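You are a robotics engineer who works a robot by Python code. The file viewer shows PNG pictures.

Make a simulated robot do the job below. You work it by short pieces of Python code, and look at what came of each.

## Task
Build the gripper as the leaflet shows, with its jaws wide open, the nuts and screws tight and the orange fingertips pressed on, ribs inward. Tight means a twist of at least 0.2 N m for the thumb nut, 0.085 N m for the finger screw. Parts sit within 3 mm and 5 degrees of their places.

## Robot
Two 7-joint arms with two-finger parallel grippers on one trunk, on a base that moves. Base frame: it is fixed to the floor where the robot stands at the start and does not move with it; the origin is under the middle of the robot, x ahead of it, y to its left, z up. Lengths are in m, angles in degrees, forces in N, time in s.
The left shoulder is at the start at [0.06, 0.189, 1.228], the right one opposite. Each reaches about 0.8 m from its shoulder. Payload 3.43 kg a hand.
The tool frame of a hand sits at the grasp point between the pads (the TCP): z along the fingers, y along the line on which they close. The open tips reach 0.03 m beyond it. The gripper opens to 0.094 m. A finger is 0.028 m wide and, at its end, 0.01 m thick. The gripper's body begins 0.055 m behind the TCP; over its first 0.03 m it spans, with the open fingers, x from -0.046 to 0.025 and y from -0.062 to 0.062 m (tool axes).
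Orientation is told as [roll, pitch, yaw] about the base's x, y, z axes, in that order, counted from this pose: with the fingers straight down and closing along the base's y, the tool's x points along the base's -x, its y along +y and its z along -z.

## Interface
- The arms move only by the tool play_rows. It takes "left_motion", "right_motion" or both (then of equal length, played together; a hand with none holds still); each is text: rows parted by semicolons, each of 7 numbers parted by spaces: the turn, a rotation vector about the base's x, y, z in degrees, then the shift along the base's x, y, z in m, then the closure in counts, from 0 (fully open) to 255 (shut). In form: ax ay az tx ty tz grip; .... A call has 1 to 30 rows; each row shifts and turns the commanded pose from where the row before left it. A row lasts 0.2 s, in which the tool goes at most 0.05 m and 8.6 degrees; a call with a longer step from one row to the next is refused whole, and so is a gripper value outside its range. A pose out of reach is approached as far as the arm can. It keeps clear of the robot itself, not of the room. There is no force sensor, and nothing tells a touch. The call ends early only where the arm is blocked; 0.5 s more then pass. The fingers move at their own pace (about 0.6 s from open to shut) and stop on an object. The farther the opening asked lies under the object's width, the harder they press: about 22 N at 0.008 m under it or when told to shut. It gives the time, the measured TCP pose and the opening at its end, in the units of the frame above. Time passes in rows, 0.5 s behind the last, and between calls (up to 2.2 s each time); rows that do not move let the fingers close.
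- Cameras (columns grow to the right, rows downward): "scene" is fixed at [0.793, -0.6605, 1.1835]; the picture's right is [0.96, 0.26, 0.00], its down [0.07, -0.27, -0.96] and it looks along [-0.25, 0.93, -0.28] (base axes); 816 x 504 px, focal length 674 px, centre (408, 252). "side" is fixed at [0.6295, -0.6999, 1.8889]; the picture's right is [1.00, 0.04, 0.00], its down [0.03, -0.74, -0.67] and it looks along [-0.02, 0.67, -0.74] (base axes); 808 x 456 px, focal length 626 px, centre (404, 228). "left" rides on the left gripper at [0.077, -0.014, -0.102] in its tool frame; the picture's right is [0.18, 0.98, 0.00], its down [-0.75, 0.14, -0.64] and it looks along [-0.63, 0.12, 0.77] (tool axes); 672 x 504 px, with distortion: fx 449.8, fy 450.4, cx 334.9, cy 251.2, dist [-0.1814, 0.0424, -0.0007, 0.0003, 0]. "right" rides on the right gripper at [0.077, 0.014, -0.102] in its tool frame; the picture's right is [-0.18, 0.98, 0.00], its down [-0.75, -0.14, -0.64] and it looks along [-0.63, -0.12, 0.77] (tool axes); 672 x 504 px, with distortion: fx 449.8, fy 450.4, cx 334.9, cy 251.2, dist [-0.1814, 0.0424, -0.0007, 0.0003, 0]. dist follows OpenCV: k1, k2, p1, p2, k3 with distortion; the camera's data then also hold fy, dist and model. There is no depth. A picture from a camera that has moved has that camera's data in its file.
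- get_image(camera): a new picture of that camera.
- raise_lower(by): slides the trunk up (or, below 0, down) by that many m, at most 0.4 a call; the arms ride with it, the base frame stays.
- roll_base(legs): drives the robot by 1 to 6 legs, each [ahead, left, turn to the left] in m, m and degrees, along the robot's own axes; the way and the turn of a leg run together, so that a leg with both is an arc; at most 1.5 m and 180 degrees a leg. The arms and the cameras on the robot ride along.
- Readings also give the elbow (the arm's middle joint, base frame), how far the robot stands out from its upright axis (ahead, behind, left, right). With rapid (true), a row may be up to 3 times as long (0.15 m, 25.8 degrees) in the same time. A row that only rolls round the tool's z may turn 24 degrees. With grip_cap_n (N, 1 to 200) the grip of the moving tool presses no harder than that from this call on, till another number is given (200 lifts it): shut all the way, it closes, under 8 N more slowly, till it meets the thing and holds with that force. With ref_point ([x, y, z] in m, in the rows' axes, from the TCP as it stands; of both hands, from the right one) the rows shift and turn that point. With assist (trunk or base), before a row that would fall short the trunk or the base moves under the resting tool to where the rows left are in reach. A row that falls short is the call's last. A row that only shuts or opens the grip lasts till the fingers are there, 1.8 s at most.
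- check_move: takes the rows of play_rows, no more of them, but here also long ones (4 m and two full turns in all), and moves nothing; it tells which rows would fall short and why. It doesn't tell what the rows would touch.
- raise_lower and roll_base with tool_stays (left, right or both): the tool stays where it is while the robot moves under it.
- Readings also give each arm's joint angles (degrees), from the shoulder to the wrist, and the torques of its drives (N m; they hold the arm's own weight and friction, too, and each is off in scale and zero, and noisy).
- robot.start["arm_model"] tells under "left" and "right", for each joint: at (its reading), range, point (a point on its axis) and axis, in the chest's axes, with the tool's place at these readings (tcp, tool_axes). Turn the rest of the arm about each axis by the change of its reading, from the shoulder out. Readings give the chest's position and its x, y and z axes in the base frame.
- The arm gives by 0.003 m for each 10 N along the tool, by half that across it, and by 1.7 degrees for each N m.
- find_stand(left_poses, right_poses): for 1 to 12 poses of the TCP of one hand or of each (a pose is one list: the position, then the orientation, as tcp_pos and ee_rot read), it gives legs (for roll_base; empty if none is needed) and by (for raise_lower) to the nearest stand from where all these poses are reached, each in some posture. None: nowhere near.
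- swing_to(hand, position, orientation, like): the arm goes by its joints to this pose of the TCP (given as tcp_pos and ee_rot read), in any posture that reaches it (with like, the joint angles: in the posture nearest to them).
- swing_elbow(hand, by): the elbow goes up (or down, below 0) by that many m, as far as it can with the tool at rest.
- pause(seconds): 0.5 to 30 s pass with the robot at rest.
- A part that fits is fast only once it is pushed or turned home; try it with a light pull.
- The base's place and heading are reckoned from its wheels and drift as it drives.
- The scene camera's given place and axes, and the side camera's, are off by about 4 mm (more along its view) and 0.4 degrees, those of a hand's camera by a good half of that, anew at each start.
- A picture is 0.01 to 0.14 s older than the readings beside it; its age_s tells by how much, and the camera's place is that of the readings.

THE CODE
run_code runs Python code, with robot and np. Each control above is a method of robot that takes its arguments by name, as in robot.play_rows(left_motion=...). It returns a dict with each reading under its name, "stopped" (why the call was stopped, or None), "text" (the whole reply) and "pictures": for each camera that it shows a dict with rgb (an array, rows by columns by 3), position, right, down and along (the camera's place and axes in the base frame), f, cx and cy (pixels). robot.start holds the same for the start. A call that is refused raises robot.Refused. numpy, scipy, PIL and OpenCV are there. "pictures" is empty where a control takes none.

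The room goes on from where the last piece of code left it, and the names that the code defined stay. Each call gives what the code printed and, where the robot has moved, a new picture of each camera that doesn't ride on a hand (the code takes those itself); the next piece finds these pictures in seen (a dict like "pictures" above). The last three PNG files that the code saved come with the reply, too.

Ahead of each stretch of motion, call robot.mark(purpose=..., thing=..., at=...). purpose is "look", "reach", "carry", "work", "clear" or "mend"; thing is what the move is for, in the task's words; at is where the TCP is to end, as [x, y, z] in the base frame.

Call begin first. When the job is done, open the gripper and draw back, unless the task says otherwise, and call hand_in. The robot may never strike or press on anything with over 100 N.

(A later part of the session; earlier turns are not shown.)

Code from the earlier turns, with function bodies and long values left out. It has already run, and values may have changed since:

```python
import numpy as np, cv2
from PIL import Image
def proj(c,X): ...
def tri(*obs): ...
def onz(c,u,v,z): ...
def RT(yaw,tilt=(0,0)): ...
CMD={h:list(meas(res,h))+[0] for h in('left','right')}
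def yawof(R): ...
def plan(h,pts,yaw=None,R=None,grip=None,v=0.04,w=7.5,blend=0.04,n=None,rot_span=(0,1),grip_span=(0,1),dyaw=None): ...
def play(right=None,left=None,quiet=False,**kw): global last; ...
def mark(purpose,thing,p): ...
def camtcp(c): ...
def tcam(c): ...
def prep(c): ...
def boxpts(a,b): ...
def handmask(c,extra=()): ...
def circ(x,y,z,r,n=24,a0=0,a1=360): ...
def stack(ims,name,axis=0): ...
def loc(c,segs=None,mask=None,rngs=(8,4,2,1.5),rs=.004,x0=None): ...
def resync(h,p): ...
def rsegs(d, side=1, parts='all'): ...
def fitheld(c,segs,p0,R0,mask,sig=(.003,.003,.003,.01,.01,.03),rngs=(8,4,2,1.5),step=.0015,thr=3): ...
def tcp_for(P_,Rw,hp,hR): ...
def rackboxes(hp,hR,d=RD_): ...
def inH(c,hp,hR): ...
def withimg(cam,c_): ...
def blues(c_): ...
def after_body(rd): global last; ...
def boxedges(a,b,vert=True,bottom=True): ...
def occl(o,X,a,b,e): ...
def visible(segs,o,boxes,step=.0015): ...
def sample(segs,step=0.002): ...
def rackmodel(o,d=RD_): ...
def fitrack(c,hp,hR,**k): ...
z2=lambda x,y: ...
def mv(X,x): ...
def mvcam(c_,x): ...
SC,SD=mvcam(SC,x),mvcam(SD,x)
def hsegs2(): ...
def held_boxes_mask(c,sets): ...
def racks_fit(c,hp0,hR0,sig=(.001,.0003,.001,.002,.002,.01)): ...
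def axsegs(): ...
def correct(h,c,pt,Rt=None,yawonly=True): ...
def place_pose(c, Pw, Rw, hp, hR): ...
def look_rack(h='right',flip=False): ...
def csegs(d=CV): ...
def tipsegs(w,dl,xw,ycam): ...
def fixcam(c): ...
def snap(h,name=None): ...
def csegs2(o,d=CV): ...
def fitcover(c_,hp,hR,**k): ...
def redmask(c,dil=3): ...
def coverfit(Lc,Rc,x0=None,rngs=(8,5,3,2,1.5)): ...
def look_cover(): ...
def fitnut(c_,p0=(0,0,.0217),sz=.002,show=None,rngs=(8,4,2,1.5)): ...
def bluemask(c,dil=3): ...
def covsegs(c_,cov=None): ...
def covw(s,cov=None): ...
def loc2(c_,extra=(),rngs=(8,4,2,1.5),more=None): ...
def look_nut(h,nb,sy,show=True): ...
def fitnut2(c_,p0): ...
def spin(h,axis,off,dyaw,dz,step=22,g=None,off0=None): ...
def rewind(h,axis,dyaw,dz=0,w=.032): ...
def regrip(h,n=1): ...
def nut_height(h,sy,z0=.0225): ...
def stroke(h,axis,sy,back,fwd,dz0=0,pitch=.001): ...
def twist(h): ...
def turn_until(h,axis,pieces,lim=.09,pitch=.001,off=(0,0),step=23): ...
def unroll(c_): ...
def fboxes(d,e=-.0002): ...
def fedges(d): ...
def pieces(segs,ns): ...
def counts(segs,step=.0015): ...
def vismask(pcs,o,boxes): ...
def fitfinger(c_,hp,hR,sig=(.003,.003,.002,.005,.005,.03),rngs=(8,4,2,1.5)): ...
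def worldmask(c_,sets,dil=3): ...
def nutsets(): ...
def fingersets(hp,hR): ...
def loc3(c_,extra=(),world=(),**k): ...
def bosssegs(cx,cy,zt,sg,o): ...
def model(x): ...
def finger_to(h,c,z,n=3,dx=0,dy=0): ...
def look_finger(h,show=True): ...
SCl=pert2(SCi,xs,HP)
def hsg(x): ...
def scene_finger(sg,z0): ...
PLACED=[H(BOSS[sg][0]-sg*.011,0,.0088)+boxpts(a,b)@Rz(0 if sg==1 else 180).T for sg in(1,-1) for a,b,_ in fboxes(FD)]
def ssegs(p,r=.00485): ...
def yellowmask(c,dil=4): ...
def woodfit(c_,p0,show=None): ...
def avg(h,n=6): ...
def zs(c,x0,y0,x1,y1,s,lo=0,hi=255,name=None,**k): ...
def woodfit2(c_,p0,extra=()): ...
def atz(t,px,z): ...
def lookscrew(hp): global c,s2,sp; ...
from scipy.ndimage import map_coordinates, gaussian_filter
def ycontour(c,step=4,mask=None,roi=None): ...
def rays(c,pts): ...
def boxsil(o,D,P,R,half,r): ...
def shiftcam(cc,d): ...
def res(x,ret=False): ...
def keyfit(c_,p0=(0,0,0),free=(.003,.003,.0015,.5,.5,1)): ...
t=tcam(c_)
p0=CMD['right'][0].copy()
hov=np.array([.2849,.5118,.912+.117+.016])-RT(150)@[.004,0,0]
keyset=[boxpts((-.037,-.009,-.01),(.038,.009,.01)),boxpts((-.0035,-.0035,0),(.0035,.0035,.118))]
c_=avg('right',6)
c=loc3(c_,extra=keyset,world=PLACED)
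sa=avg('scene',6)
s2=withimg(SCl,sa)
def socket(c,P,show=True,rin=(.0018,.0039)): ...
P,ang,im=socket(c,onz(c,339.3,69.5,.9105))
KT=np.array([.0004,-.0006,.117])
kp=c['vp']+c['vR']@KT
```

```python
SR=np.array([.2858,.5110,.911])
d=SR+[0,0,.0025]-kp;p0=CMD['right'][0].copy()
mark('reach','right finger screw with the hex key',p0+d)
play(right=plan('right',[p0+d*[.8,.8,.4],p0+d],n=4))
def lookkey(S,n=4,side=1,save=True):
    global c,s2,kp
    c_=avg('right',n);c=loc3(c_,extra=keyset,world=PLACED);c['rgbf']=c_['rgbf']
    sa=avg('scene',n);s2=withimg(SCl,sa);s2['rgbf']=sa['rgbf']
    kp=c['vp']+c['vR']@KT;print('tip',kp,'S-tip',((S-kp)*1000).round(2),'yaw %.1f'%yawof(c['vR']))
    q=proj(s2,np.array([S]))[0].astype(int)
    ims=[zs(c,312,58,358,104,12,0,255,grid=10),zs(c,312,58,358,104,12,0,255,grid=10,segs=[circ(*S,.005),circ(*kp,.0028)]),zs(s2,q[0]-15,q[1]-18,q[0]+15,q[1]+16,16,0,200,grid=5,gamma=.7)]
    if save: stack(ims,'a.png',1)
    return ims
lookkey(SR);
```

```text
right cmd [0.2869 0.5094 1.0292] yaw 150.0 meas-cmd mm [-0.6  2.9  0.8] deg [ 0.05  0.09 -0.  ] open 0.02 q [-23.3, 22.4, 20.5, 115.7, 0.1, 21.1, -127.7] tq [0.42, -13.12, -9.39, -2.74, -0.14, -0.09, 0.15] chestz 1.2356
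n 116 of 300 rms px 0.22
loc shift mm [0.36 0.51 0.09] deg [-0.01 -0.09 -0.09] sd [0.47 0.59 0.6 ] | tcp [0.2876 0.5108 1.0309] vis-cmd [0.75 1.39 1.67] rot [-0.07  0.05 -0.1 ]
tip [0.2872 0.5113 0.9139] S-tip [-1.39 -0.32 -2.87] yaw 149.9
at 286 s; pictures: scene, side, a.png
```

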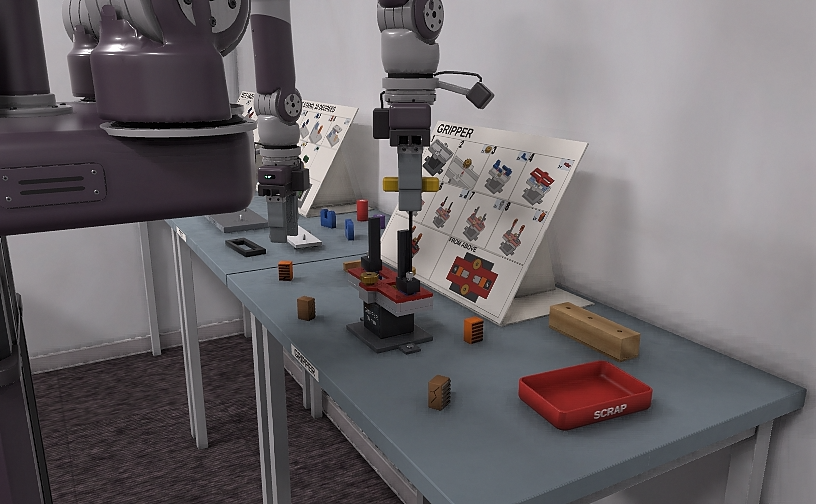

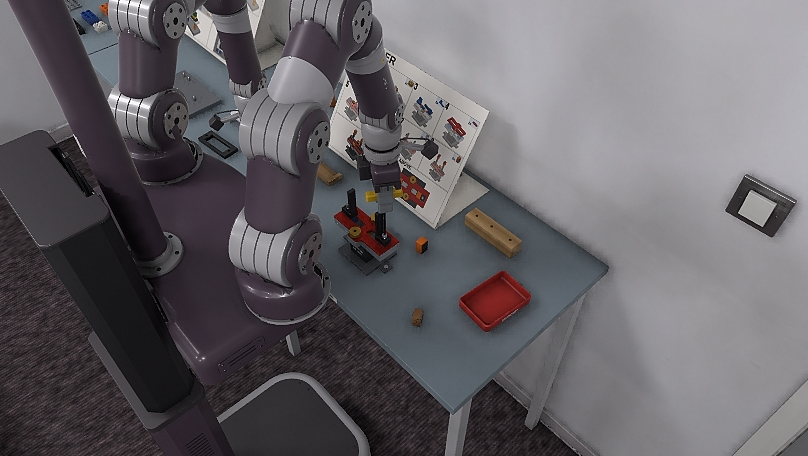

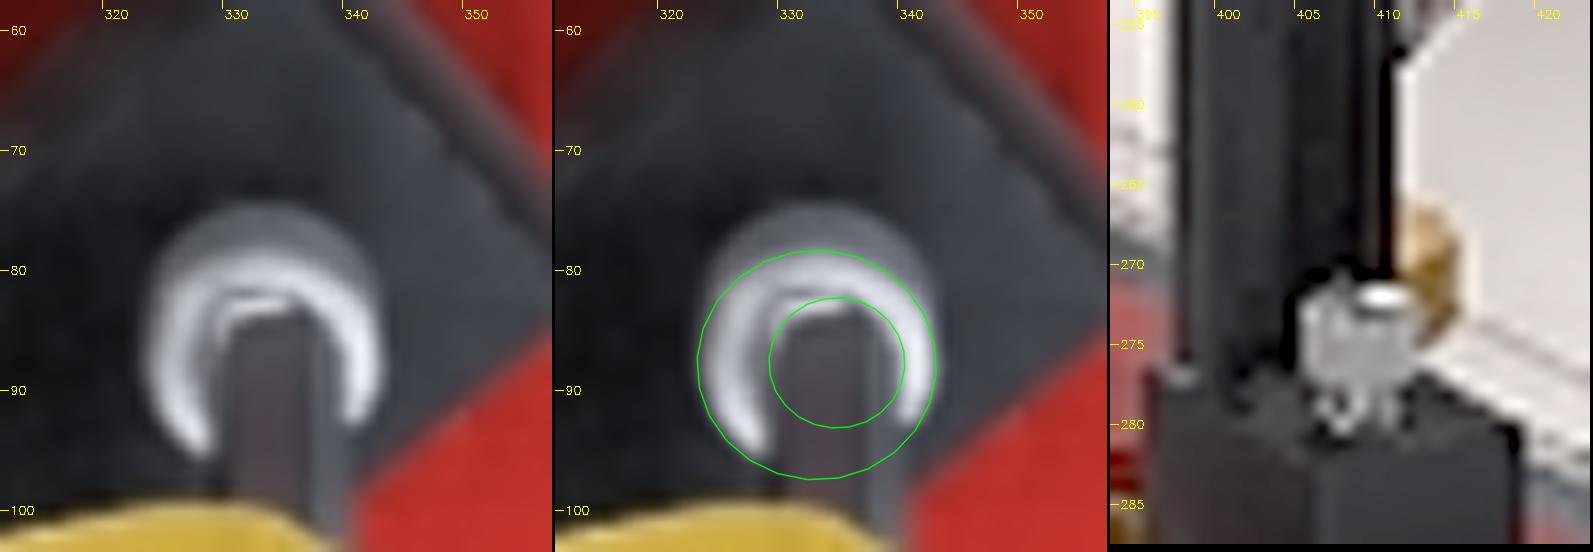

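```python
d=SR-kp;p0=CMD['right'][0].copy();R0=CMD['right'][1];e=np.array([d[0],d[1],0])
play(right=[(p0+e+[0,0,-.0005],R0,255),(p0+e+[0,0,-.0015],R0,255),(p0+e+[0,0,-.0035],R0,255),(p0+e+[0,0,-.0058],R0,255)])
lookkey(SR);
```

```text
right cmd [0.2855 0.5091 1.0234] yaw 150.0 meas-cmd mm [0.5 0.6 4.2] deg [-0.  0. -0.] open 0.02 q [-23.6, 22.8, 20.7, 115.5, 0.1, 21.0, -127.4] tq [-0.18, -9.39, -7.46, -2.3, -0.11, -0.27, 0.13] chestz 1.2358
n 126 of 300 rms px 0.25
loc shift mm [0.72 0.16 1.06] deg [-0.04 -0.03 -0.02] sd [0.46 0.58 0.59] | tcp [0.2858 0.5092 1.0287] vis-cmd [0.35 0.12 5.27] rot [-0.17 -0.05 -0.07]
tip [0.2856 0.5095 0.9117] S-tip [ 0.18  1.47 -0.67] yaw 149.9
at 287 s; pictures: scene, side, a.png
```

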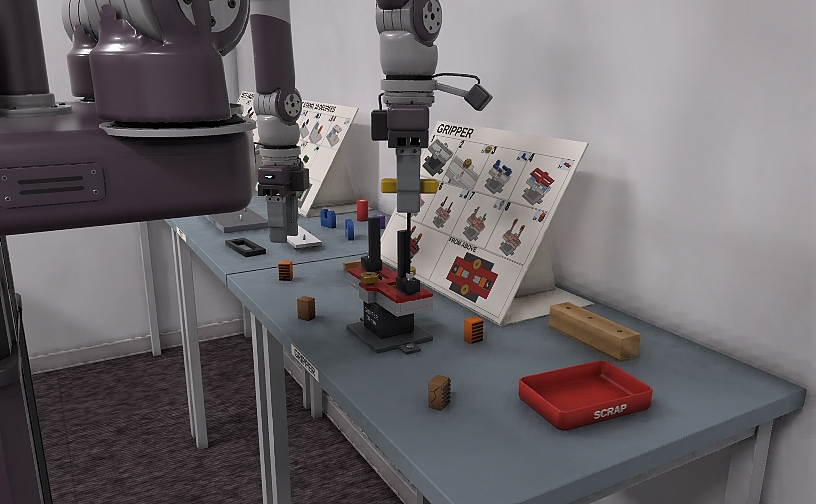

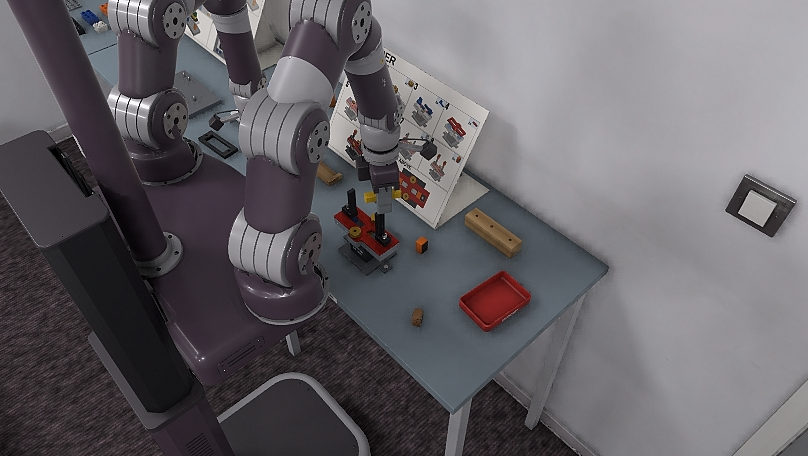

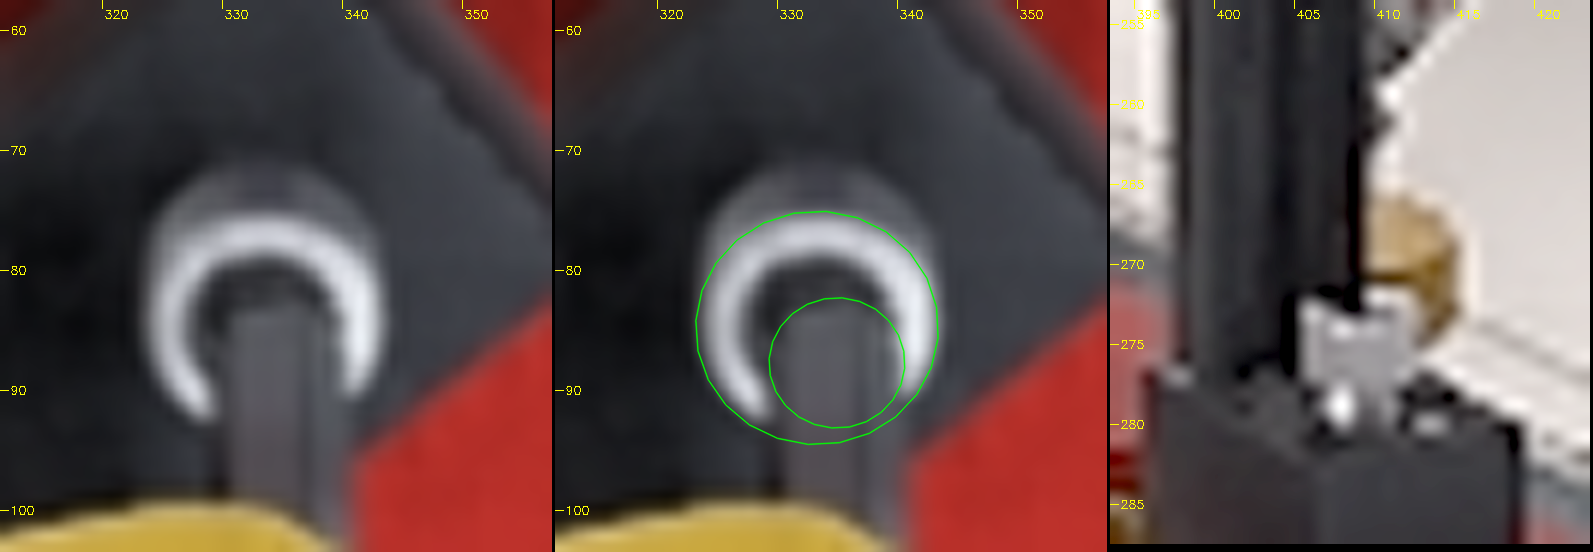

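```python
p0=CMD['right'][0].copy();e=np.array([.0003,.0019,0])
mark('work','right finger screw with the hex key',p0+e)
play(right=[(p0+[0,0,.003],R0,255),(p0+e*.5+[0,0,.003],R0,255),(p0+e+[0,0,.003],R0,255),(p0+e+[0,0,.002],R0,255)])
lookkey(SR);
```

```text
right cmd [0.2858 0.511  1.0254] yaw 150.0 meas-cmd mm [-0.4  1.1  1.5] deg [-0.  0. -0.] open 0.02 q [-23.4, 22.9, 20.7, 115.3, 0.2, 20.9, -127.5] tq [-0.1, -12.47, -9.59, -3.05, -0.08, -0.08, 0.1] chestz 1.2355
n 116 of 300 rms px 0.22
loc shift mm [-1.37  0.31  2.32] deg [-0.03 -0.04 -0.16] sd [0.46 0.57 0.58] | tcp [0.2862 0.5115 1.0278] vis-cmd [0.38 0.49 2.41] rot [-0.23 -0.05 -0.12]
tip [0.2859 0.5117 0.9108] S-tip [-0.14 -0.67  0.19] yaw 149.9
at 287 s; pictures: scene, side, a.png
```

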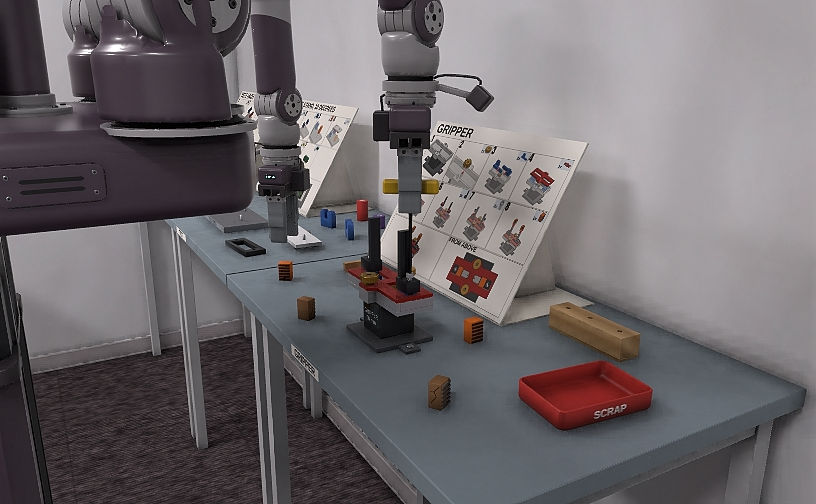

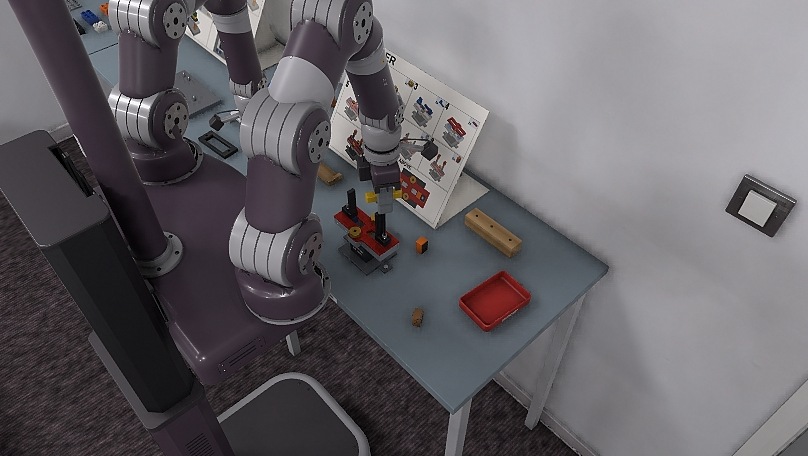

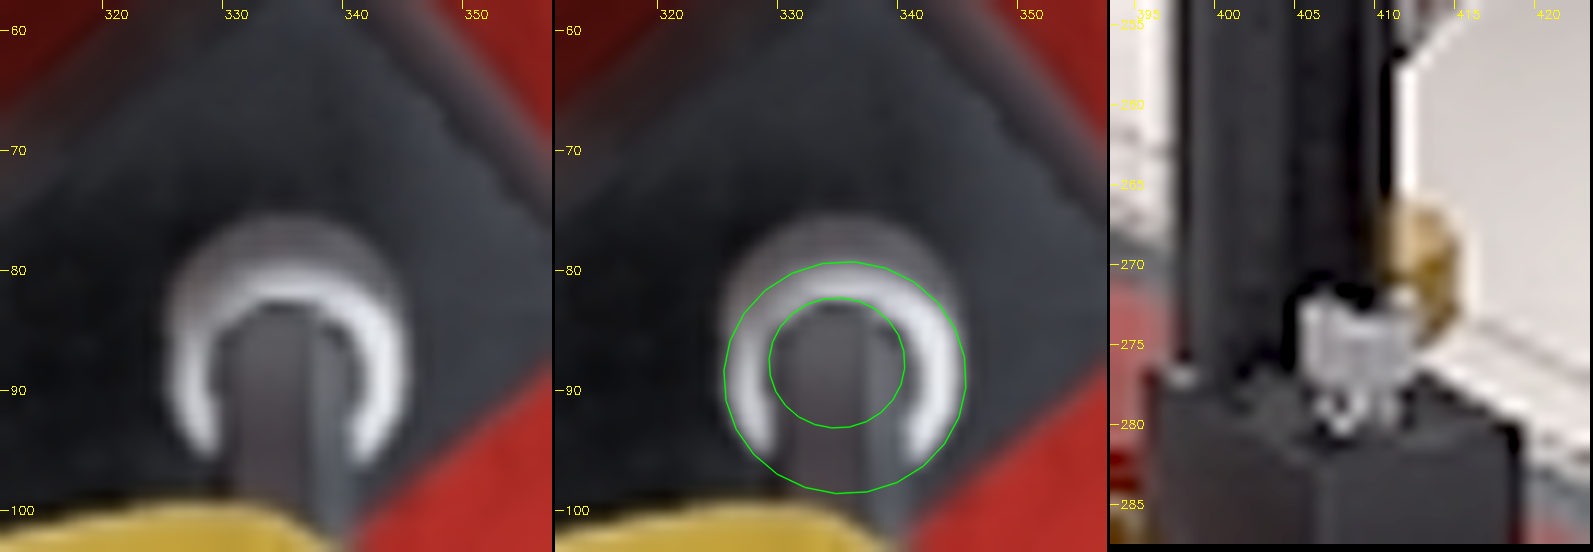

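```python
p0=CMD['right'][0].copy()
play(right=[(p0+[0,-.0002,-.0017],R0,255),(p0+[0,-.0002,-.0036],R0,255)])
lookkey(SR);
```

```text
right cmd [0.2858 0.5108 1.0218] yaw 150.0 meas-cmd mm [-2.2  1.1  1.4] deg [ 0.04 -0.14  0.1 ] open 0.02 q [-23.7, 23.4, 20.9, 115.0, -0.5, 20.7, -126.7] tq [-0.07, -12.02, -9.12, -2.82, 0.09, -0.2, 0.05] chestz 1.2356
n 115 of 300 rms px 0.23
loc shift mm [0.76 0.37 1.12] deg [-0.05 -0.07 -0.11] sd [0.45 0.57 0.58] | tcp [0.2855 0.5106 1.025 ] vis-cmd [-0.29 -0.22  3.19] rot [ 0.03 -0.22 -0.07]
tip [0.2856 0.5113 0.908 ] S-tip [ 0.18 -0.3   3.01] yaw 149.9
at 288 s; pictures: scene, side, a.png
```

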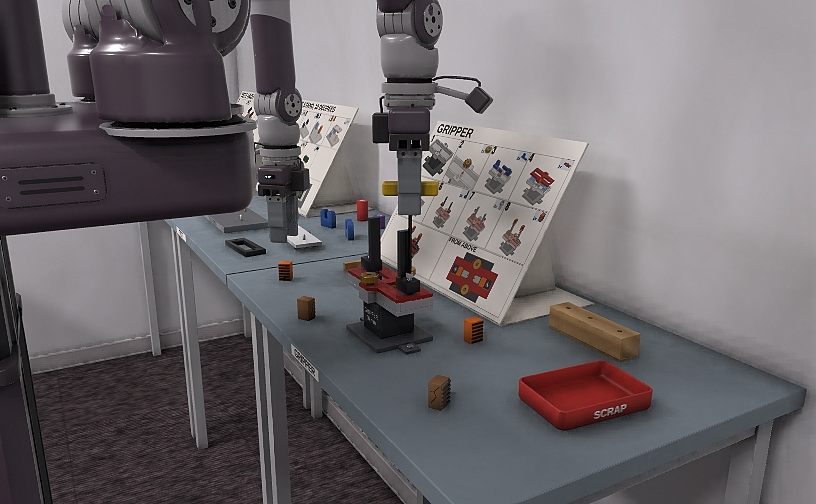

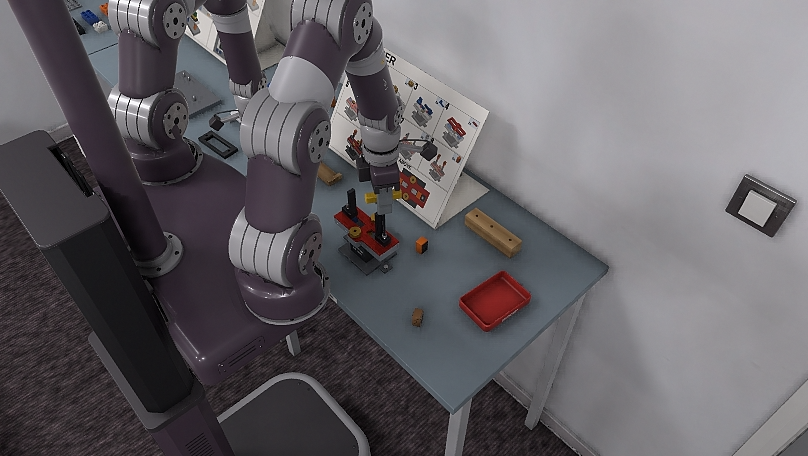

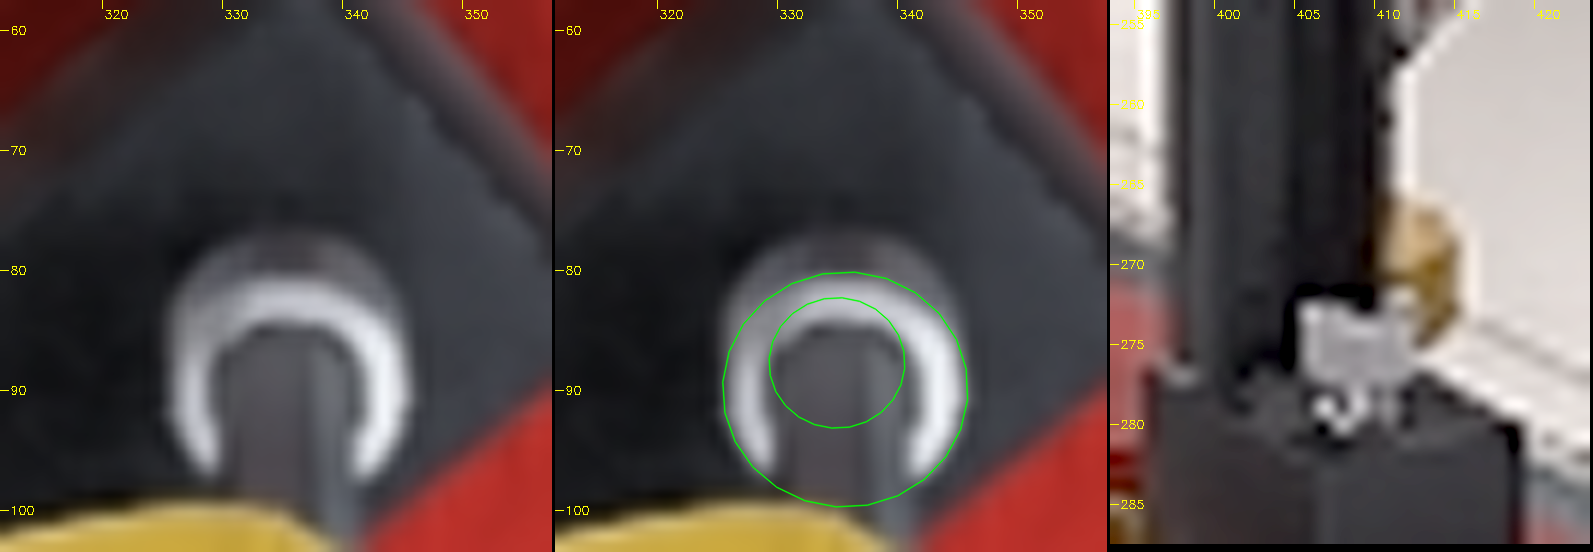

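```python
print(robot.start['arm_model']['right'][6] if isinstance(robot.start['arm_model']['right'],list) else robot.start['arm_model']['right'])
off=KT[:2].copy()
AX=(CMD['right'][0]+CMD['right'][1]@np.r_[off,0])[:2];print(AX)
mark('work','right finger screw with the hex key',CMD['right'][0]-[0,0,.0014])
play(right=spin('right',AX,off,-275,-.0014,step=22),rapid=True)
lookkey(SR);
```

```text
{'at': [-17.32, 8.34, 22.51, 122.52, 0.0, 26.63, 17.32], 'range': [[-129.0, 129.0], [-18.0, 155.0], [-26.0, 95.0], [2.0, 147.0], [-164.0, 164.0], [-115.0, 55.0], [-172.0, 172.0]], 'point': [[0.0588, -0.1899, -0.0997], [0.0587, -0.19, 0.0003], [0.0806, -0.1833, 0.1574], [0.1866, -0.1503, 0.2761], [0.2533, -0.1294, 0.2143], [0.3322, -0.1047, 0.05], [0.3322, -0.1047, -0.02]], 'axis': [[0.001, 0.0009, -1.0], [-0.2977, 0.9546, 0.0006], [-0.2977, 0.9546, 0.0006], [-0.2977, 0.9546, 0.0006], [0.4289, 0.1343, -0.8933], [-0.2978, 0.9546, 0.0006], [0.0011, 0.0009, -1.0]], 'slides': [False, False, False, False, False, False, False], 'tcp': [0.3324, -0.1045, -0.155], 'tool_axes': [[-1.0, -0.0001, -0.0011], [-0.0001, 1.0, 0.0009], [0.0011, 0.0009, -1.0]]}
[0.2855 0.5115]
right cmd [0.2861 0.5117 1.0204] yaw -125.0 meas-cmd mm [-2.   2.6  3.6] deg [-0.37 -0.35 -0.  ] open 0.02 q [-23.5, 22.4, 23.3, 113.0, -0.4, 21.6, 148.0] tq [-0.1, -12.12, -8.7, -2.78, -0.06, -0.56, 0.12] chestz 1.2356
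n 61 of 300 rms px 0.29
loc shift mm [ 0.08 -0.16  1.21] deg [-0.02  0.04  0.11] sd [0.6  0.56 0.65] | tcp [0.2862 0.5127 1.024 ] vis-cmd [0.12 1.01 3.63] rot [-0.35 -0.36  0.14]
tip [0.2863 0.5117 0.907 ] S-tip [-0.52 -0.74  3.97] yaw -124.9
at 292 s; pictures: scene, side, a.png
```

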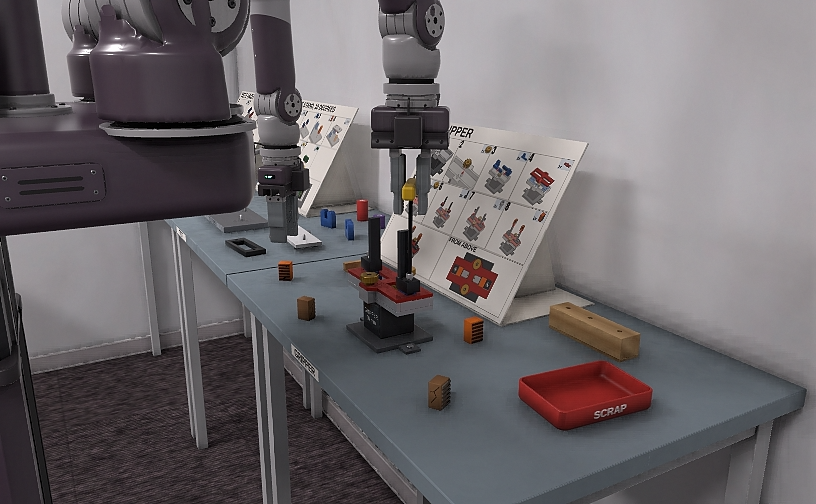

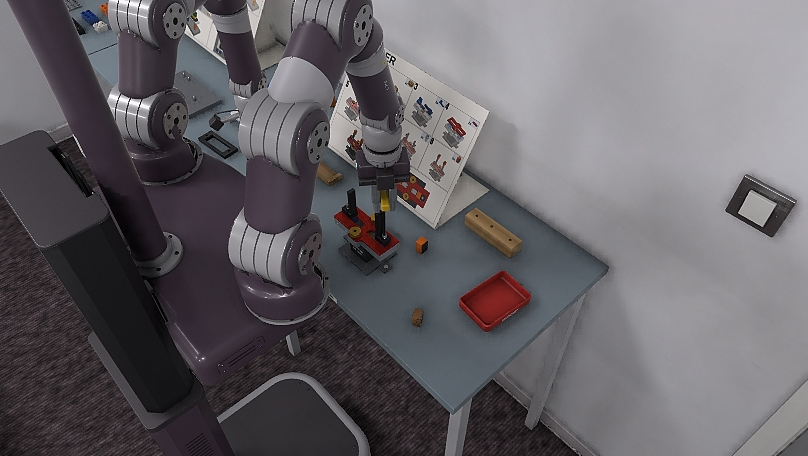

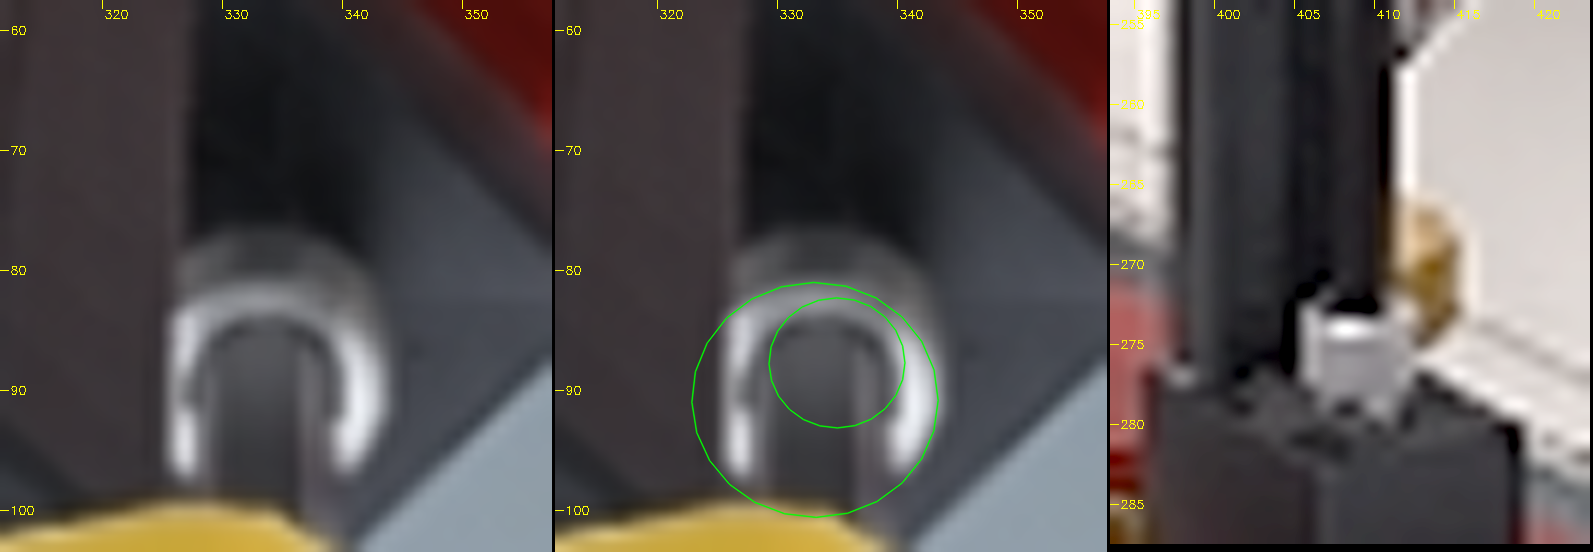

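```python
SR[2]-=.0008
def headfit(c,S):
    prep(c);m=handmask(c,keyset)|worldmask(c,[PLACED[1],PLACED[3]],3)
    d=c['position']-S;a0=np.degrees(np.arctan2(d[1],d[0]))
    def sg(x):
        P=S+[x[0],x[1],0]
        return [circ(P[0],P[1],P[2]-.0005,.0049,6,a0+75,a0+135),circ(P[0],P[1],P[2]-.0005,.0049,6,a0-135,a0-75),circ(P[0],P[1],P[2]-.0001,.0044,8,a0-40,a0+40)]
    im=c['rgbf'].mean(2);best=None
    # ring template: bright annulus r 3.5..4.3 against r 5.6 and r 2.4
    th=np.radians(np.arange(0,360,8));U=np.c_[np.cos(th),np.sin(th),0*th]
    def val(P,r):
        q=proj(c,P+U*r);ok=~m[q[:,1].round().astype(int),q[:,0].round().astype(int)];return map_coordinates(im,[q[:,1],q[:,0]],order=1),ok
    def score(x):
        P=S+[x[0],x[1],0];a,ok=val(P,.0039);b,ok2=val(P,.0053);e,ok3=val(P,.0028);w=(ok&ok2)*1.
        return -(np.sum(w*(a-b))/w.sum()+.3*np.sum(w*ok3*(a-e))/max(1,(w*ok3).sum()))
    G=[(score((a,b)),a,b) for a in np.arange(-.003,.0031,.0003) for b in np.arange(-.003,.0031,.0003)];_,a,b=min(G)
    G=[(score((a+i,b+j)),a+i,b+j) for i in np.arange(-.0003,.00031,.0001) for j in np.arange(-.0003,.00031,.0001)];sc,a,b=min(G)
    return S+[a,b,0],sc
def keyback(S,dyaw=306,lift=.006,cor=(0,0)):
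    global AX
    p0,R0,g=CMD['right'];sq=[(p0+[0,0,lift*.5],R0,g),(p0+[0,0,lift],R0,g)]
    keep=CMD['right'];CMD['right']=list(sq[-1]);AX=AX+np.array(cor);sq+=spin('right',AX,off,dyaw,0,step=23.5);CMD['right']=keep
    play(right=sq,rapid=True)
def lookhead(S):
    ims=lookkey(S,save=False);P,sc=headfit(c,S);d=P-kp;print('head',P,'score %.0f'%sc,'head-tip',(d*1e3).round(2))
    ims[1]=zs(c,312,58,358,104,12,0,255,grid=10,segs=[circ(*P,.0047),circ(*P,.0031),circ(*kp,.0028)]);stack(ims,'a.png',1)
    return P,d
keyback(SR,cor=(-.0004,-.0006))
P,d=lookhead(SR)
```

```text
right cmd [0.2857 0.5105 1.0264] yaw -179.0 meas-cmd mm [-1.6  2.1  0.6] deg [ 0.01 -0.3  -0.  ] open 0.02 q [-23.7, 21.1, 25.3, 112.4, -0.6, 21.1, -157.6] tq [-0.13, -13.43, -9.54, -2.32, -0.11, -0.09, 0.11] chestz 1.2399
n 151 of 300 rms px 0.29
loc shift mm [-0.56 -0.14  1.47] deg [-0.06 -0.03 -0.13] sd [0.52 0.56 0.54] | tcp [0.2855 0.5118 1.0278] vis-cmd [-0.11  1.3   1.37] rot [ 0.06 -0.26 -0.  ]
tip [0.2855 0.5123 0.9108] S-tip [ 0.33 -1.27 -0.56] yaw -179.0
code139:16: RuntimeWarning: invalid value encountered in scalar divide
  return -(np.sum(w*(a-b))/w.sum()+.3*np.sum(w*ok3*(a-e))/max(1,(w*ok3).sum()))
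head [0.2825 0.5077 0.9102] score nan head-tip [-2.97 -4.57 -0.56]
at 295 s; pictures: scene, side, a.png
```

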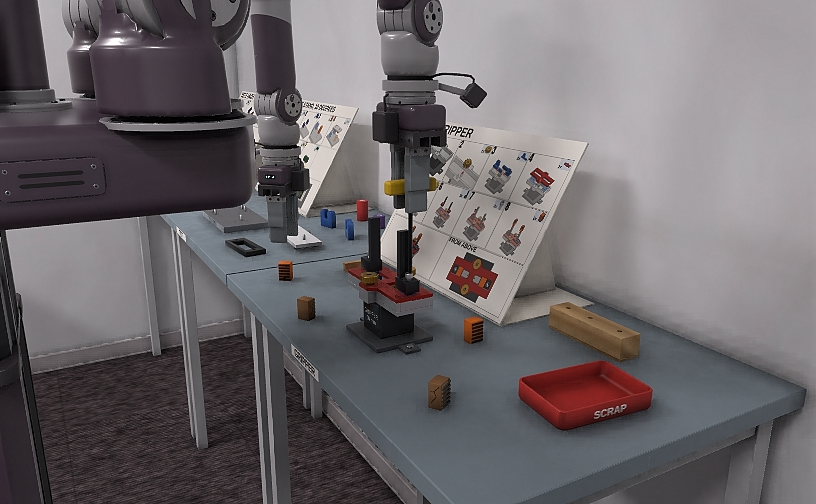

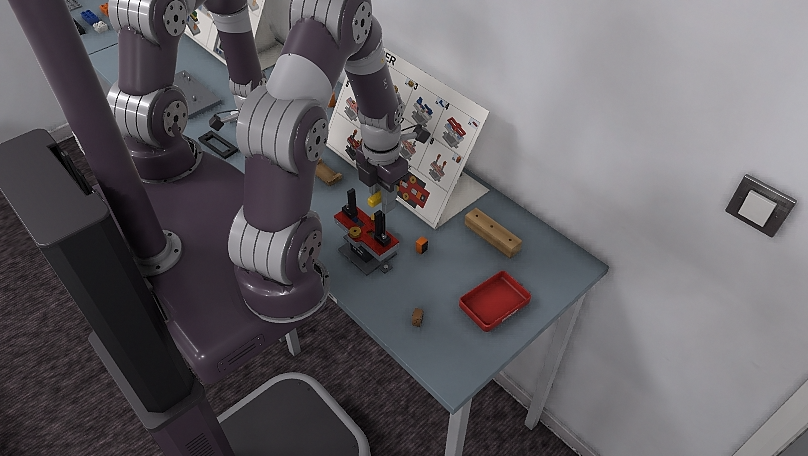

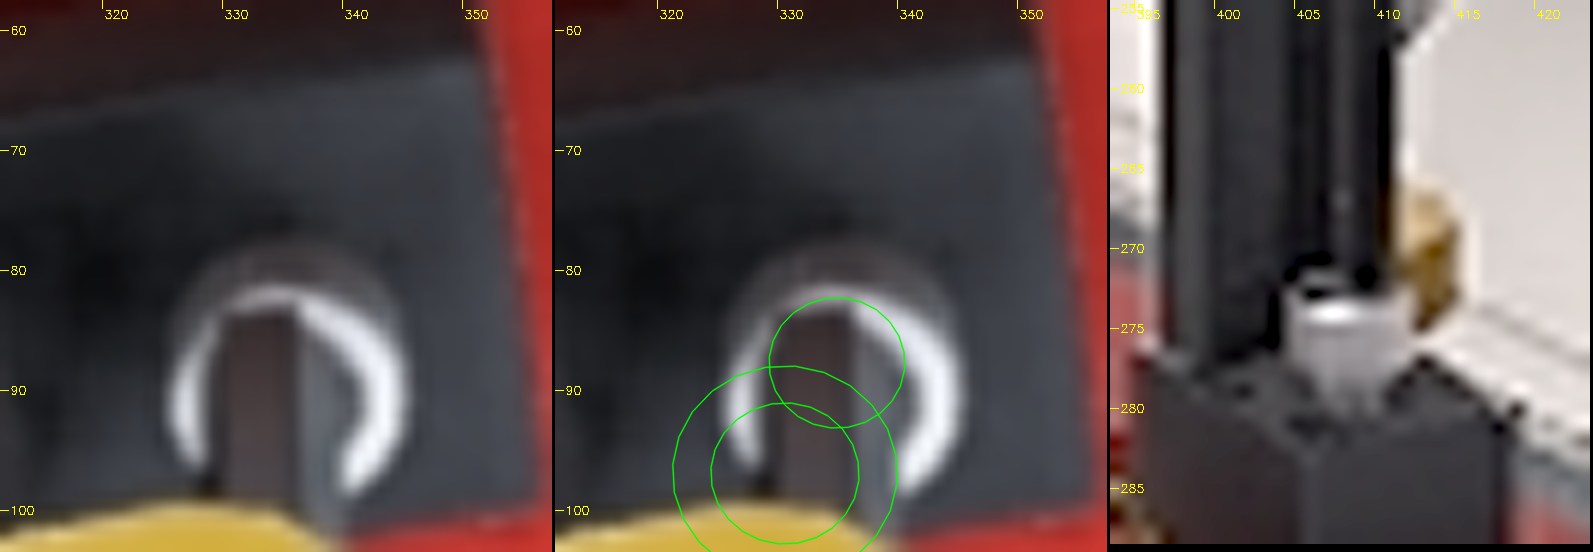

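```python
def headfit(c,S):
    m=np.zeros((504,672),bool);m[82:,328:342]=1;m[98:,:342]=1;m|=worldmask(c,[PLACED[1],PLACED[3]],1)
    im=c['rgbf'].mean(2);th=np.radians(np.arange(0,360,6));U=np.c_[np.cos(th),np.sin(th),0*th]
    def val(P,r):
        q=proj(c,P+U*r);ok=~m[q[:,1].round().astype(int),q[:,0].round().astype(int)];return map_coordinates(im,[q[:,1],q[:,0]],order=1),ok
    def score(x):
        P=S+[x[0],x[1],0];a,ok=val(P,.0042);b,ok2=val(P,.0052);w=(ok&ok2)*1.
        return -np.sum(w*(a-b))/max(w.sum(),25)
    G=[(score((a,b)),a,b) for a in np.arange(-.003,.0031,.0003) for b in np.arange(-.003,.0031,.0003)];_,a,b=min(G)
    G=[(score((a+i,b+j)),a+i,b+j) for i in np.arange(-.0003,.00031,.0001) for j in np.arange(-.0003,.00031,.0001)];sc,a,b=min(G)
    return S+[a,b,0],sc
def shaftx(c):
    pr=c['rgbf'][97:99].mean(0) if 0 else c['rgbf'][88:93].mean((0,2));g=np.gradient(pr);return pr[324:345].round()
KT=np.array([.0006,-.0009,.1175])
P,d=lookhead(SR)
```

```text
n 152 of 300 rms px 0.29
loc shift mm [-0.55 -0.13  1.47] deg [-0.06 -0.03 -0.13] sd [0.52 0.56 0.54] | tcp [0.2856 0.5118 1.0278] vis-cmd [-0.11  1.3   1.37] rot [ 0.05 -0.26 -0.  ]
tip [0.2852 0.5125 0.9103] S-tip [ 0.63 -1.46 -0.07] yaw -179.0
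head [0.2855 0.5106 0.9102] score -108 head-tip [ 0.33 -1.86 -0.07]
at 295 s; pictures: a.png
```

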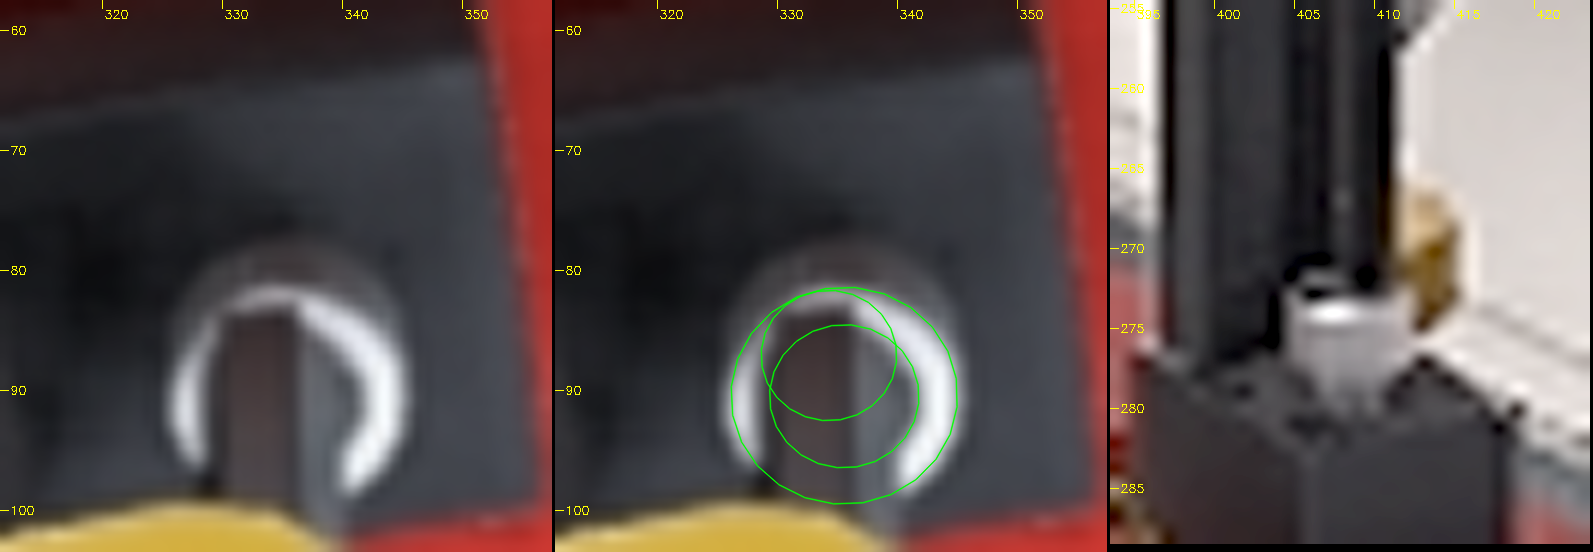

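```python
KT=np.array([.0002,-.0009,.1175]);off=KT[:2].copy()
def keyin(d,depth=.0013):
    p0,R0,g=CMD['right'];e=np.array([d[0],d[1],0])
    play(right=[(p0+e+[0,0,max(0,d[2]+.0003)],R0,g),(p0+e+[0,0,d[2]*.5],R0,g),(p0+e+[0,0,d[2]-depth],R0,g)])
d=P-(c['vp']+c['vR']@KT);print(d*1e3);SR=P.copy()
keyin(d)
P,d=lookhead(SR)
```

```text
[ 0.3222 -1.4647 -0.0652]
right cmd [0.286 0.509 1.025] yaw -179.0 meas-cmd mm [-0.5  1.2  0.7] deg [ 0.  -0.3 -0.1] open 0.02 q [-23.7, 21.0, 25.6, 112.7, -0.6, 20.6, -157.6] tq [-0.03, -12.49, -9.34, -2.66, -0.11, -0.05, 0.12] chestz 1.2399
n 156 of 300 rms px 0.31
loc shift mm [-0.12  0.14  1.86] deg [-0.06 -0.02 -0.07] sd [0.51 0.55 0.53] | tcp [0.2863 0.5099 1.0263] vis-cmd [0.36 0.88 1.27] rot [ 0.02 -0.24 -0.08]
tip [0.2859 0.5101 0.9088] S-tip [-0.42  0.5   1.4 ] yaw -179.1
head [0.2855 0.5104 0.9102] score -108 head-tip [-0.42  0.3   1.4 ]
at 296 s; pictures: scene, side, a.png
```

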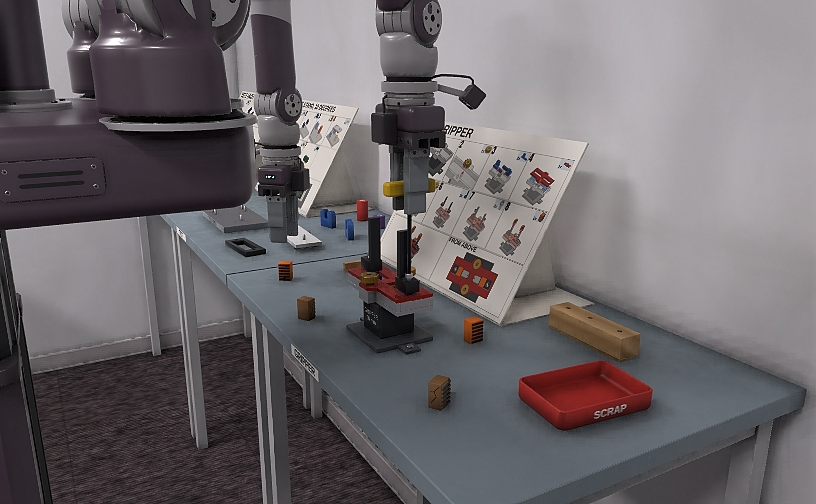

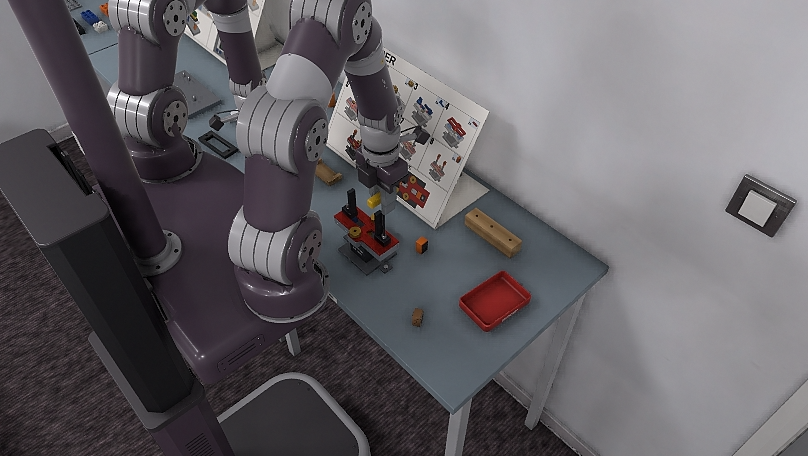

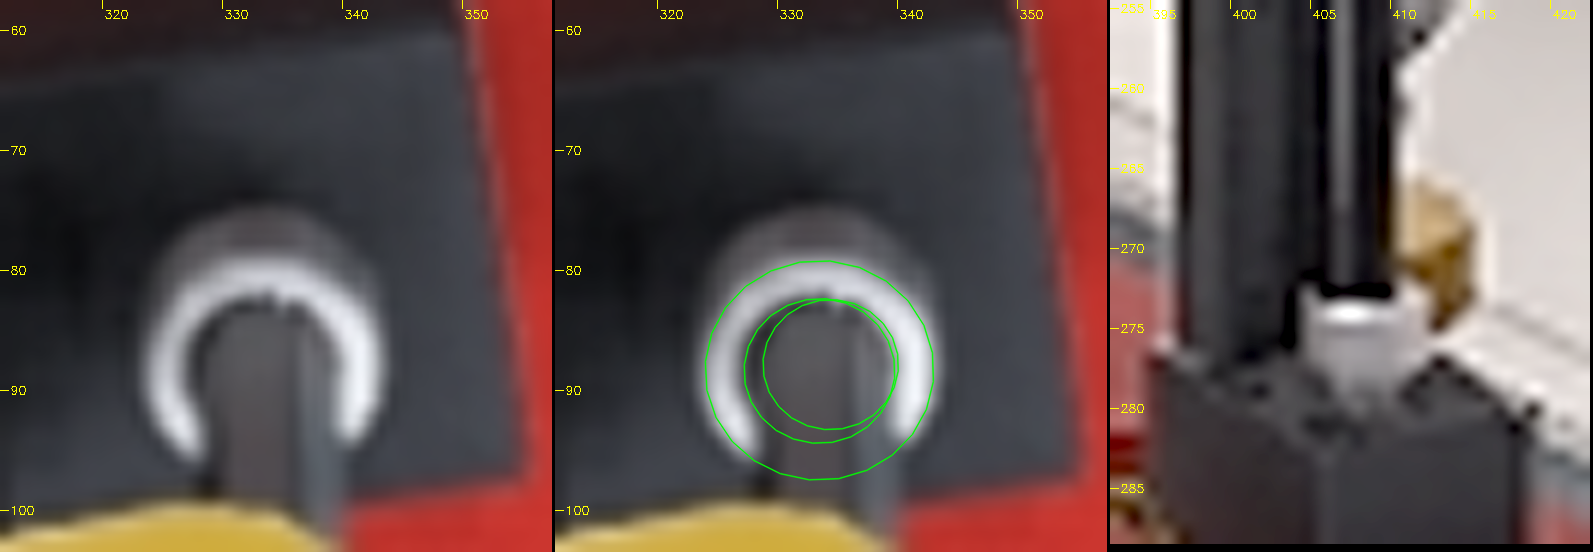

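```python
def stroke(d,dyaw=-306,depth=.0046,cor=None,step=22):
    global AX
    p0,R0,g=CMD['right'];e=np.array([d[0],d[1],0])*.6 if cor is None else np.r_[cor,0];dz=d[2]-depth
    sq=[(p0+e+[0,0,dz*.5],R0,g),(p0+e+[0,0,dz],R0,g)];AX=(sq[-1][0]+R0@np.r_[off,0])[:2]
    keep=CMD['right'];CMD['right']=list(sq[-1]);sq+=spin('right',AX,off,dyaw,dyaw/360*.001,step=step);CMD['right']=keep
    play(right=sq,rapid=True);print('twist %.2f'%twist('right'))
stroke(d,cor=(-.0001,.0002));SR[2]-=.00085
P,d=lookhead(SR)
```

```text
right cmd [0.2857 0.51   1.021 ] yaw -125.0 meas-cmd mm [0.7 2.2 1.3] deg [-0.11  0.2  -0.2 ] open 0.02 q [-23.3, 20.7, 27.5, 110.9, 0.6, 20.8, 147.0] tq [0.64, -11.82, -9.3, -2.88, -0.01, -0.27, 0.09] chestz 1.2398
twist 0.00
n 60 of 300 rms px 0.32
loc shift mm [ 0.36 -0.58  1.43] deg [-0.01  0.02  0.15] sd [0.6  0.56 0.67] | tcp [0.2866 0.5112 1.023 ] vis-cmd [0.98 1.16 2.07] rot [-0.16  0.15  0.04]
tip [0.2857 0.5102 0.9056] S-tip [-0.16  0.39  3.8 ] yaw -125.0
head [0.2853 0.5109 0.9093] score -64 head-tip [-0.36  0.69  3.8 ]
at 300 s; pictures: scene, side, a.png
```

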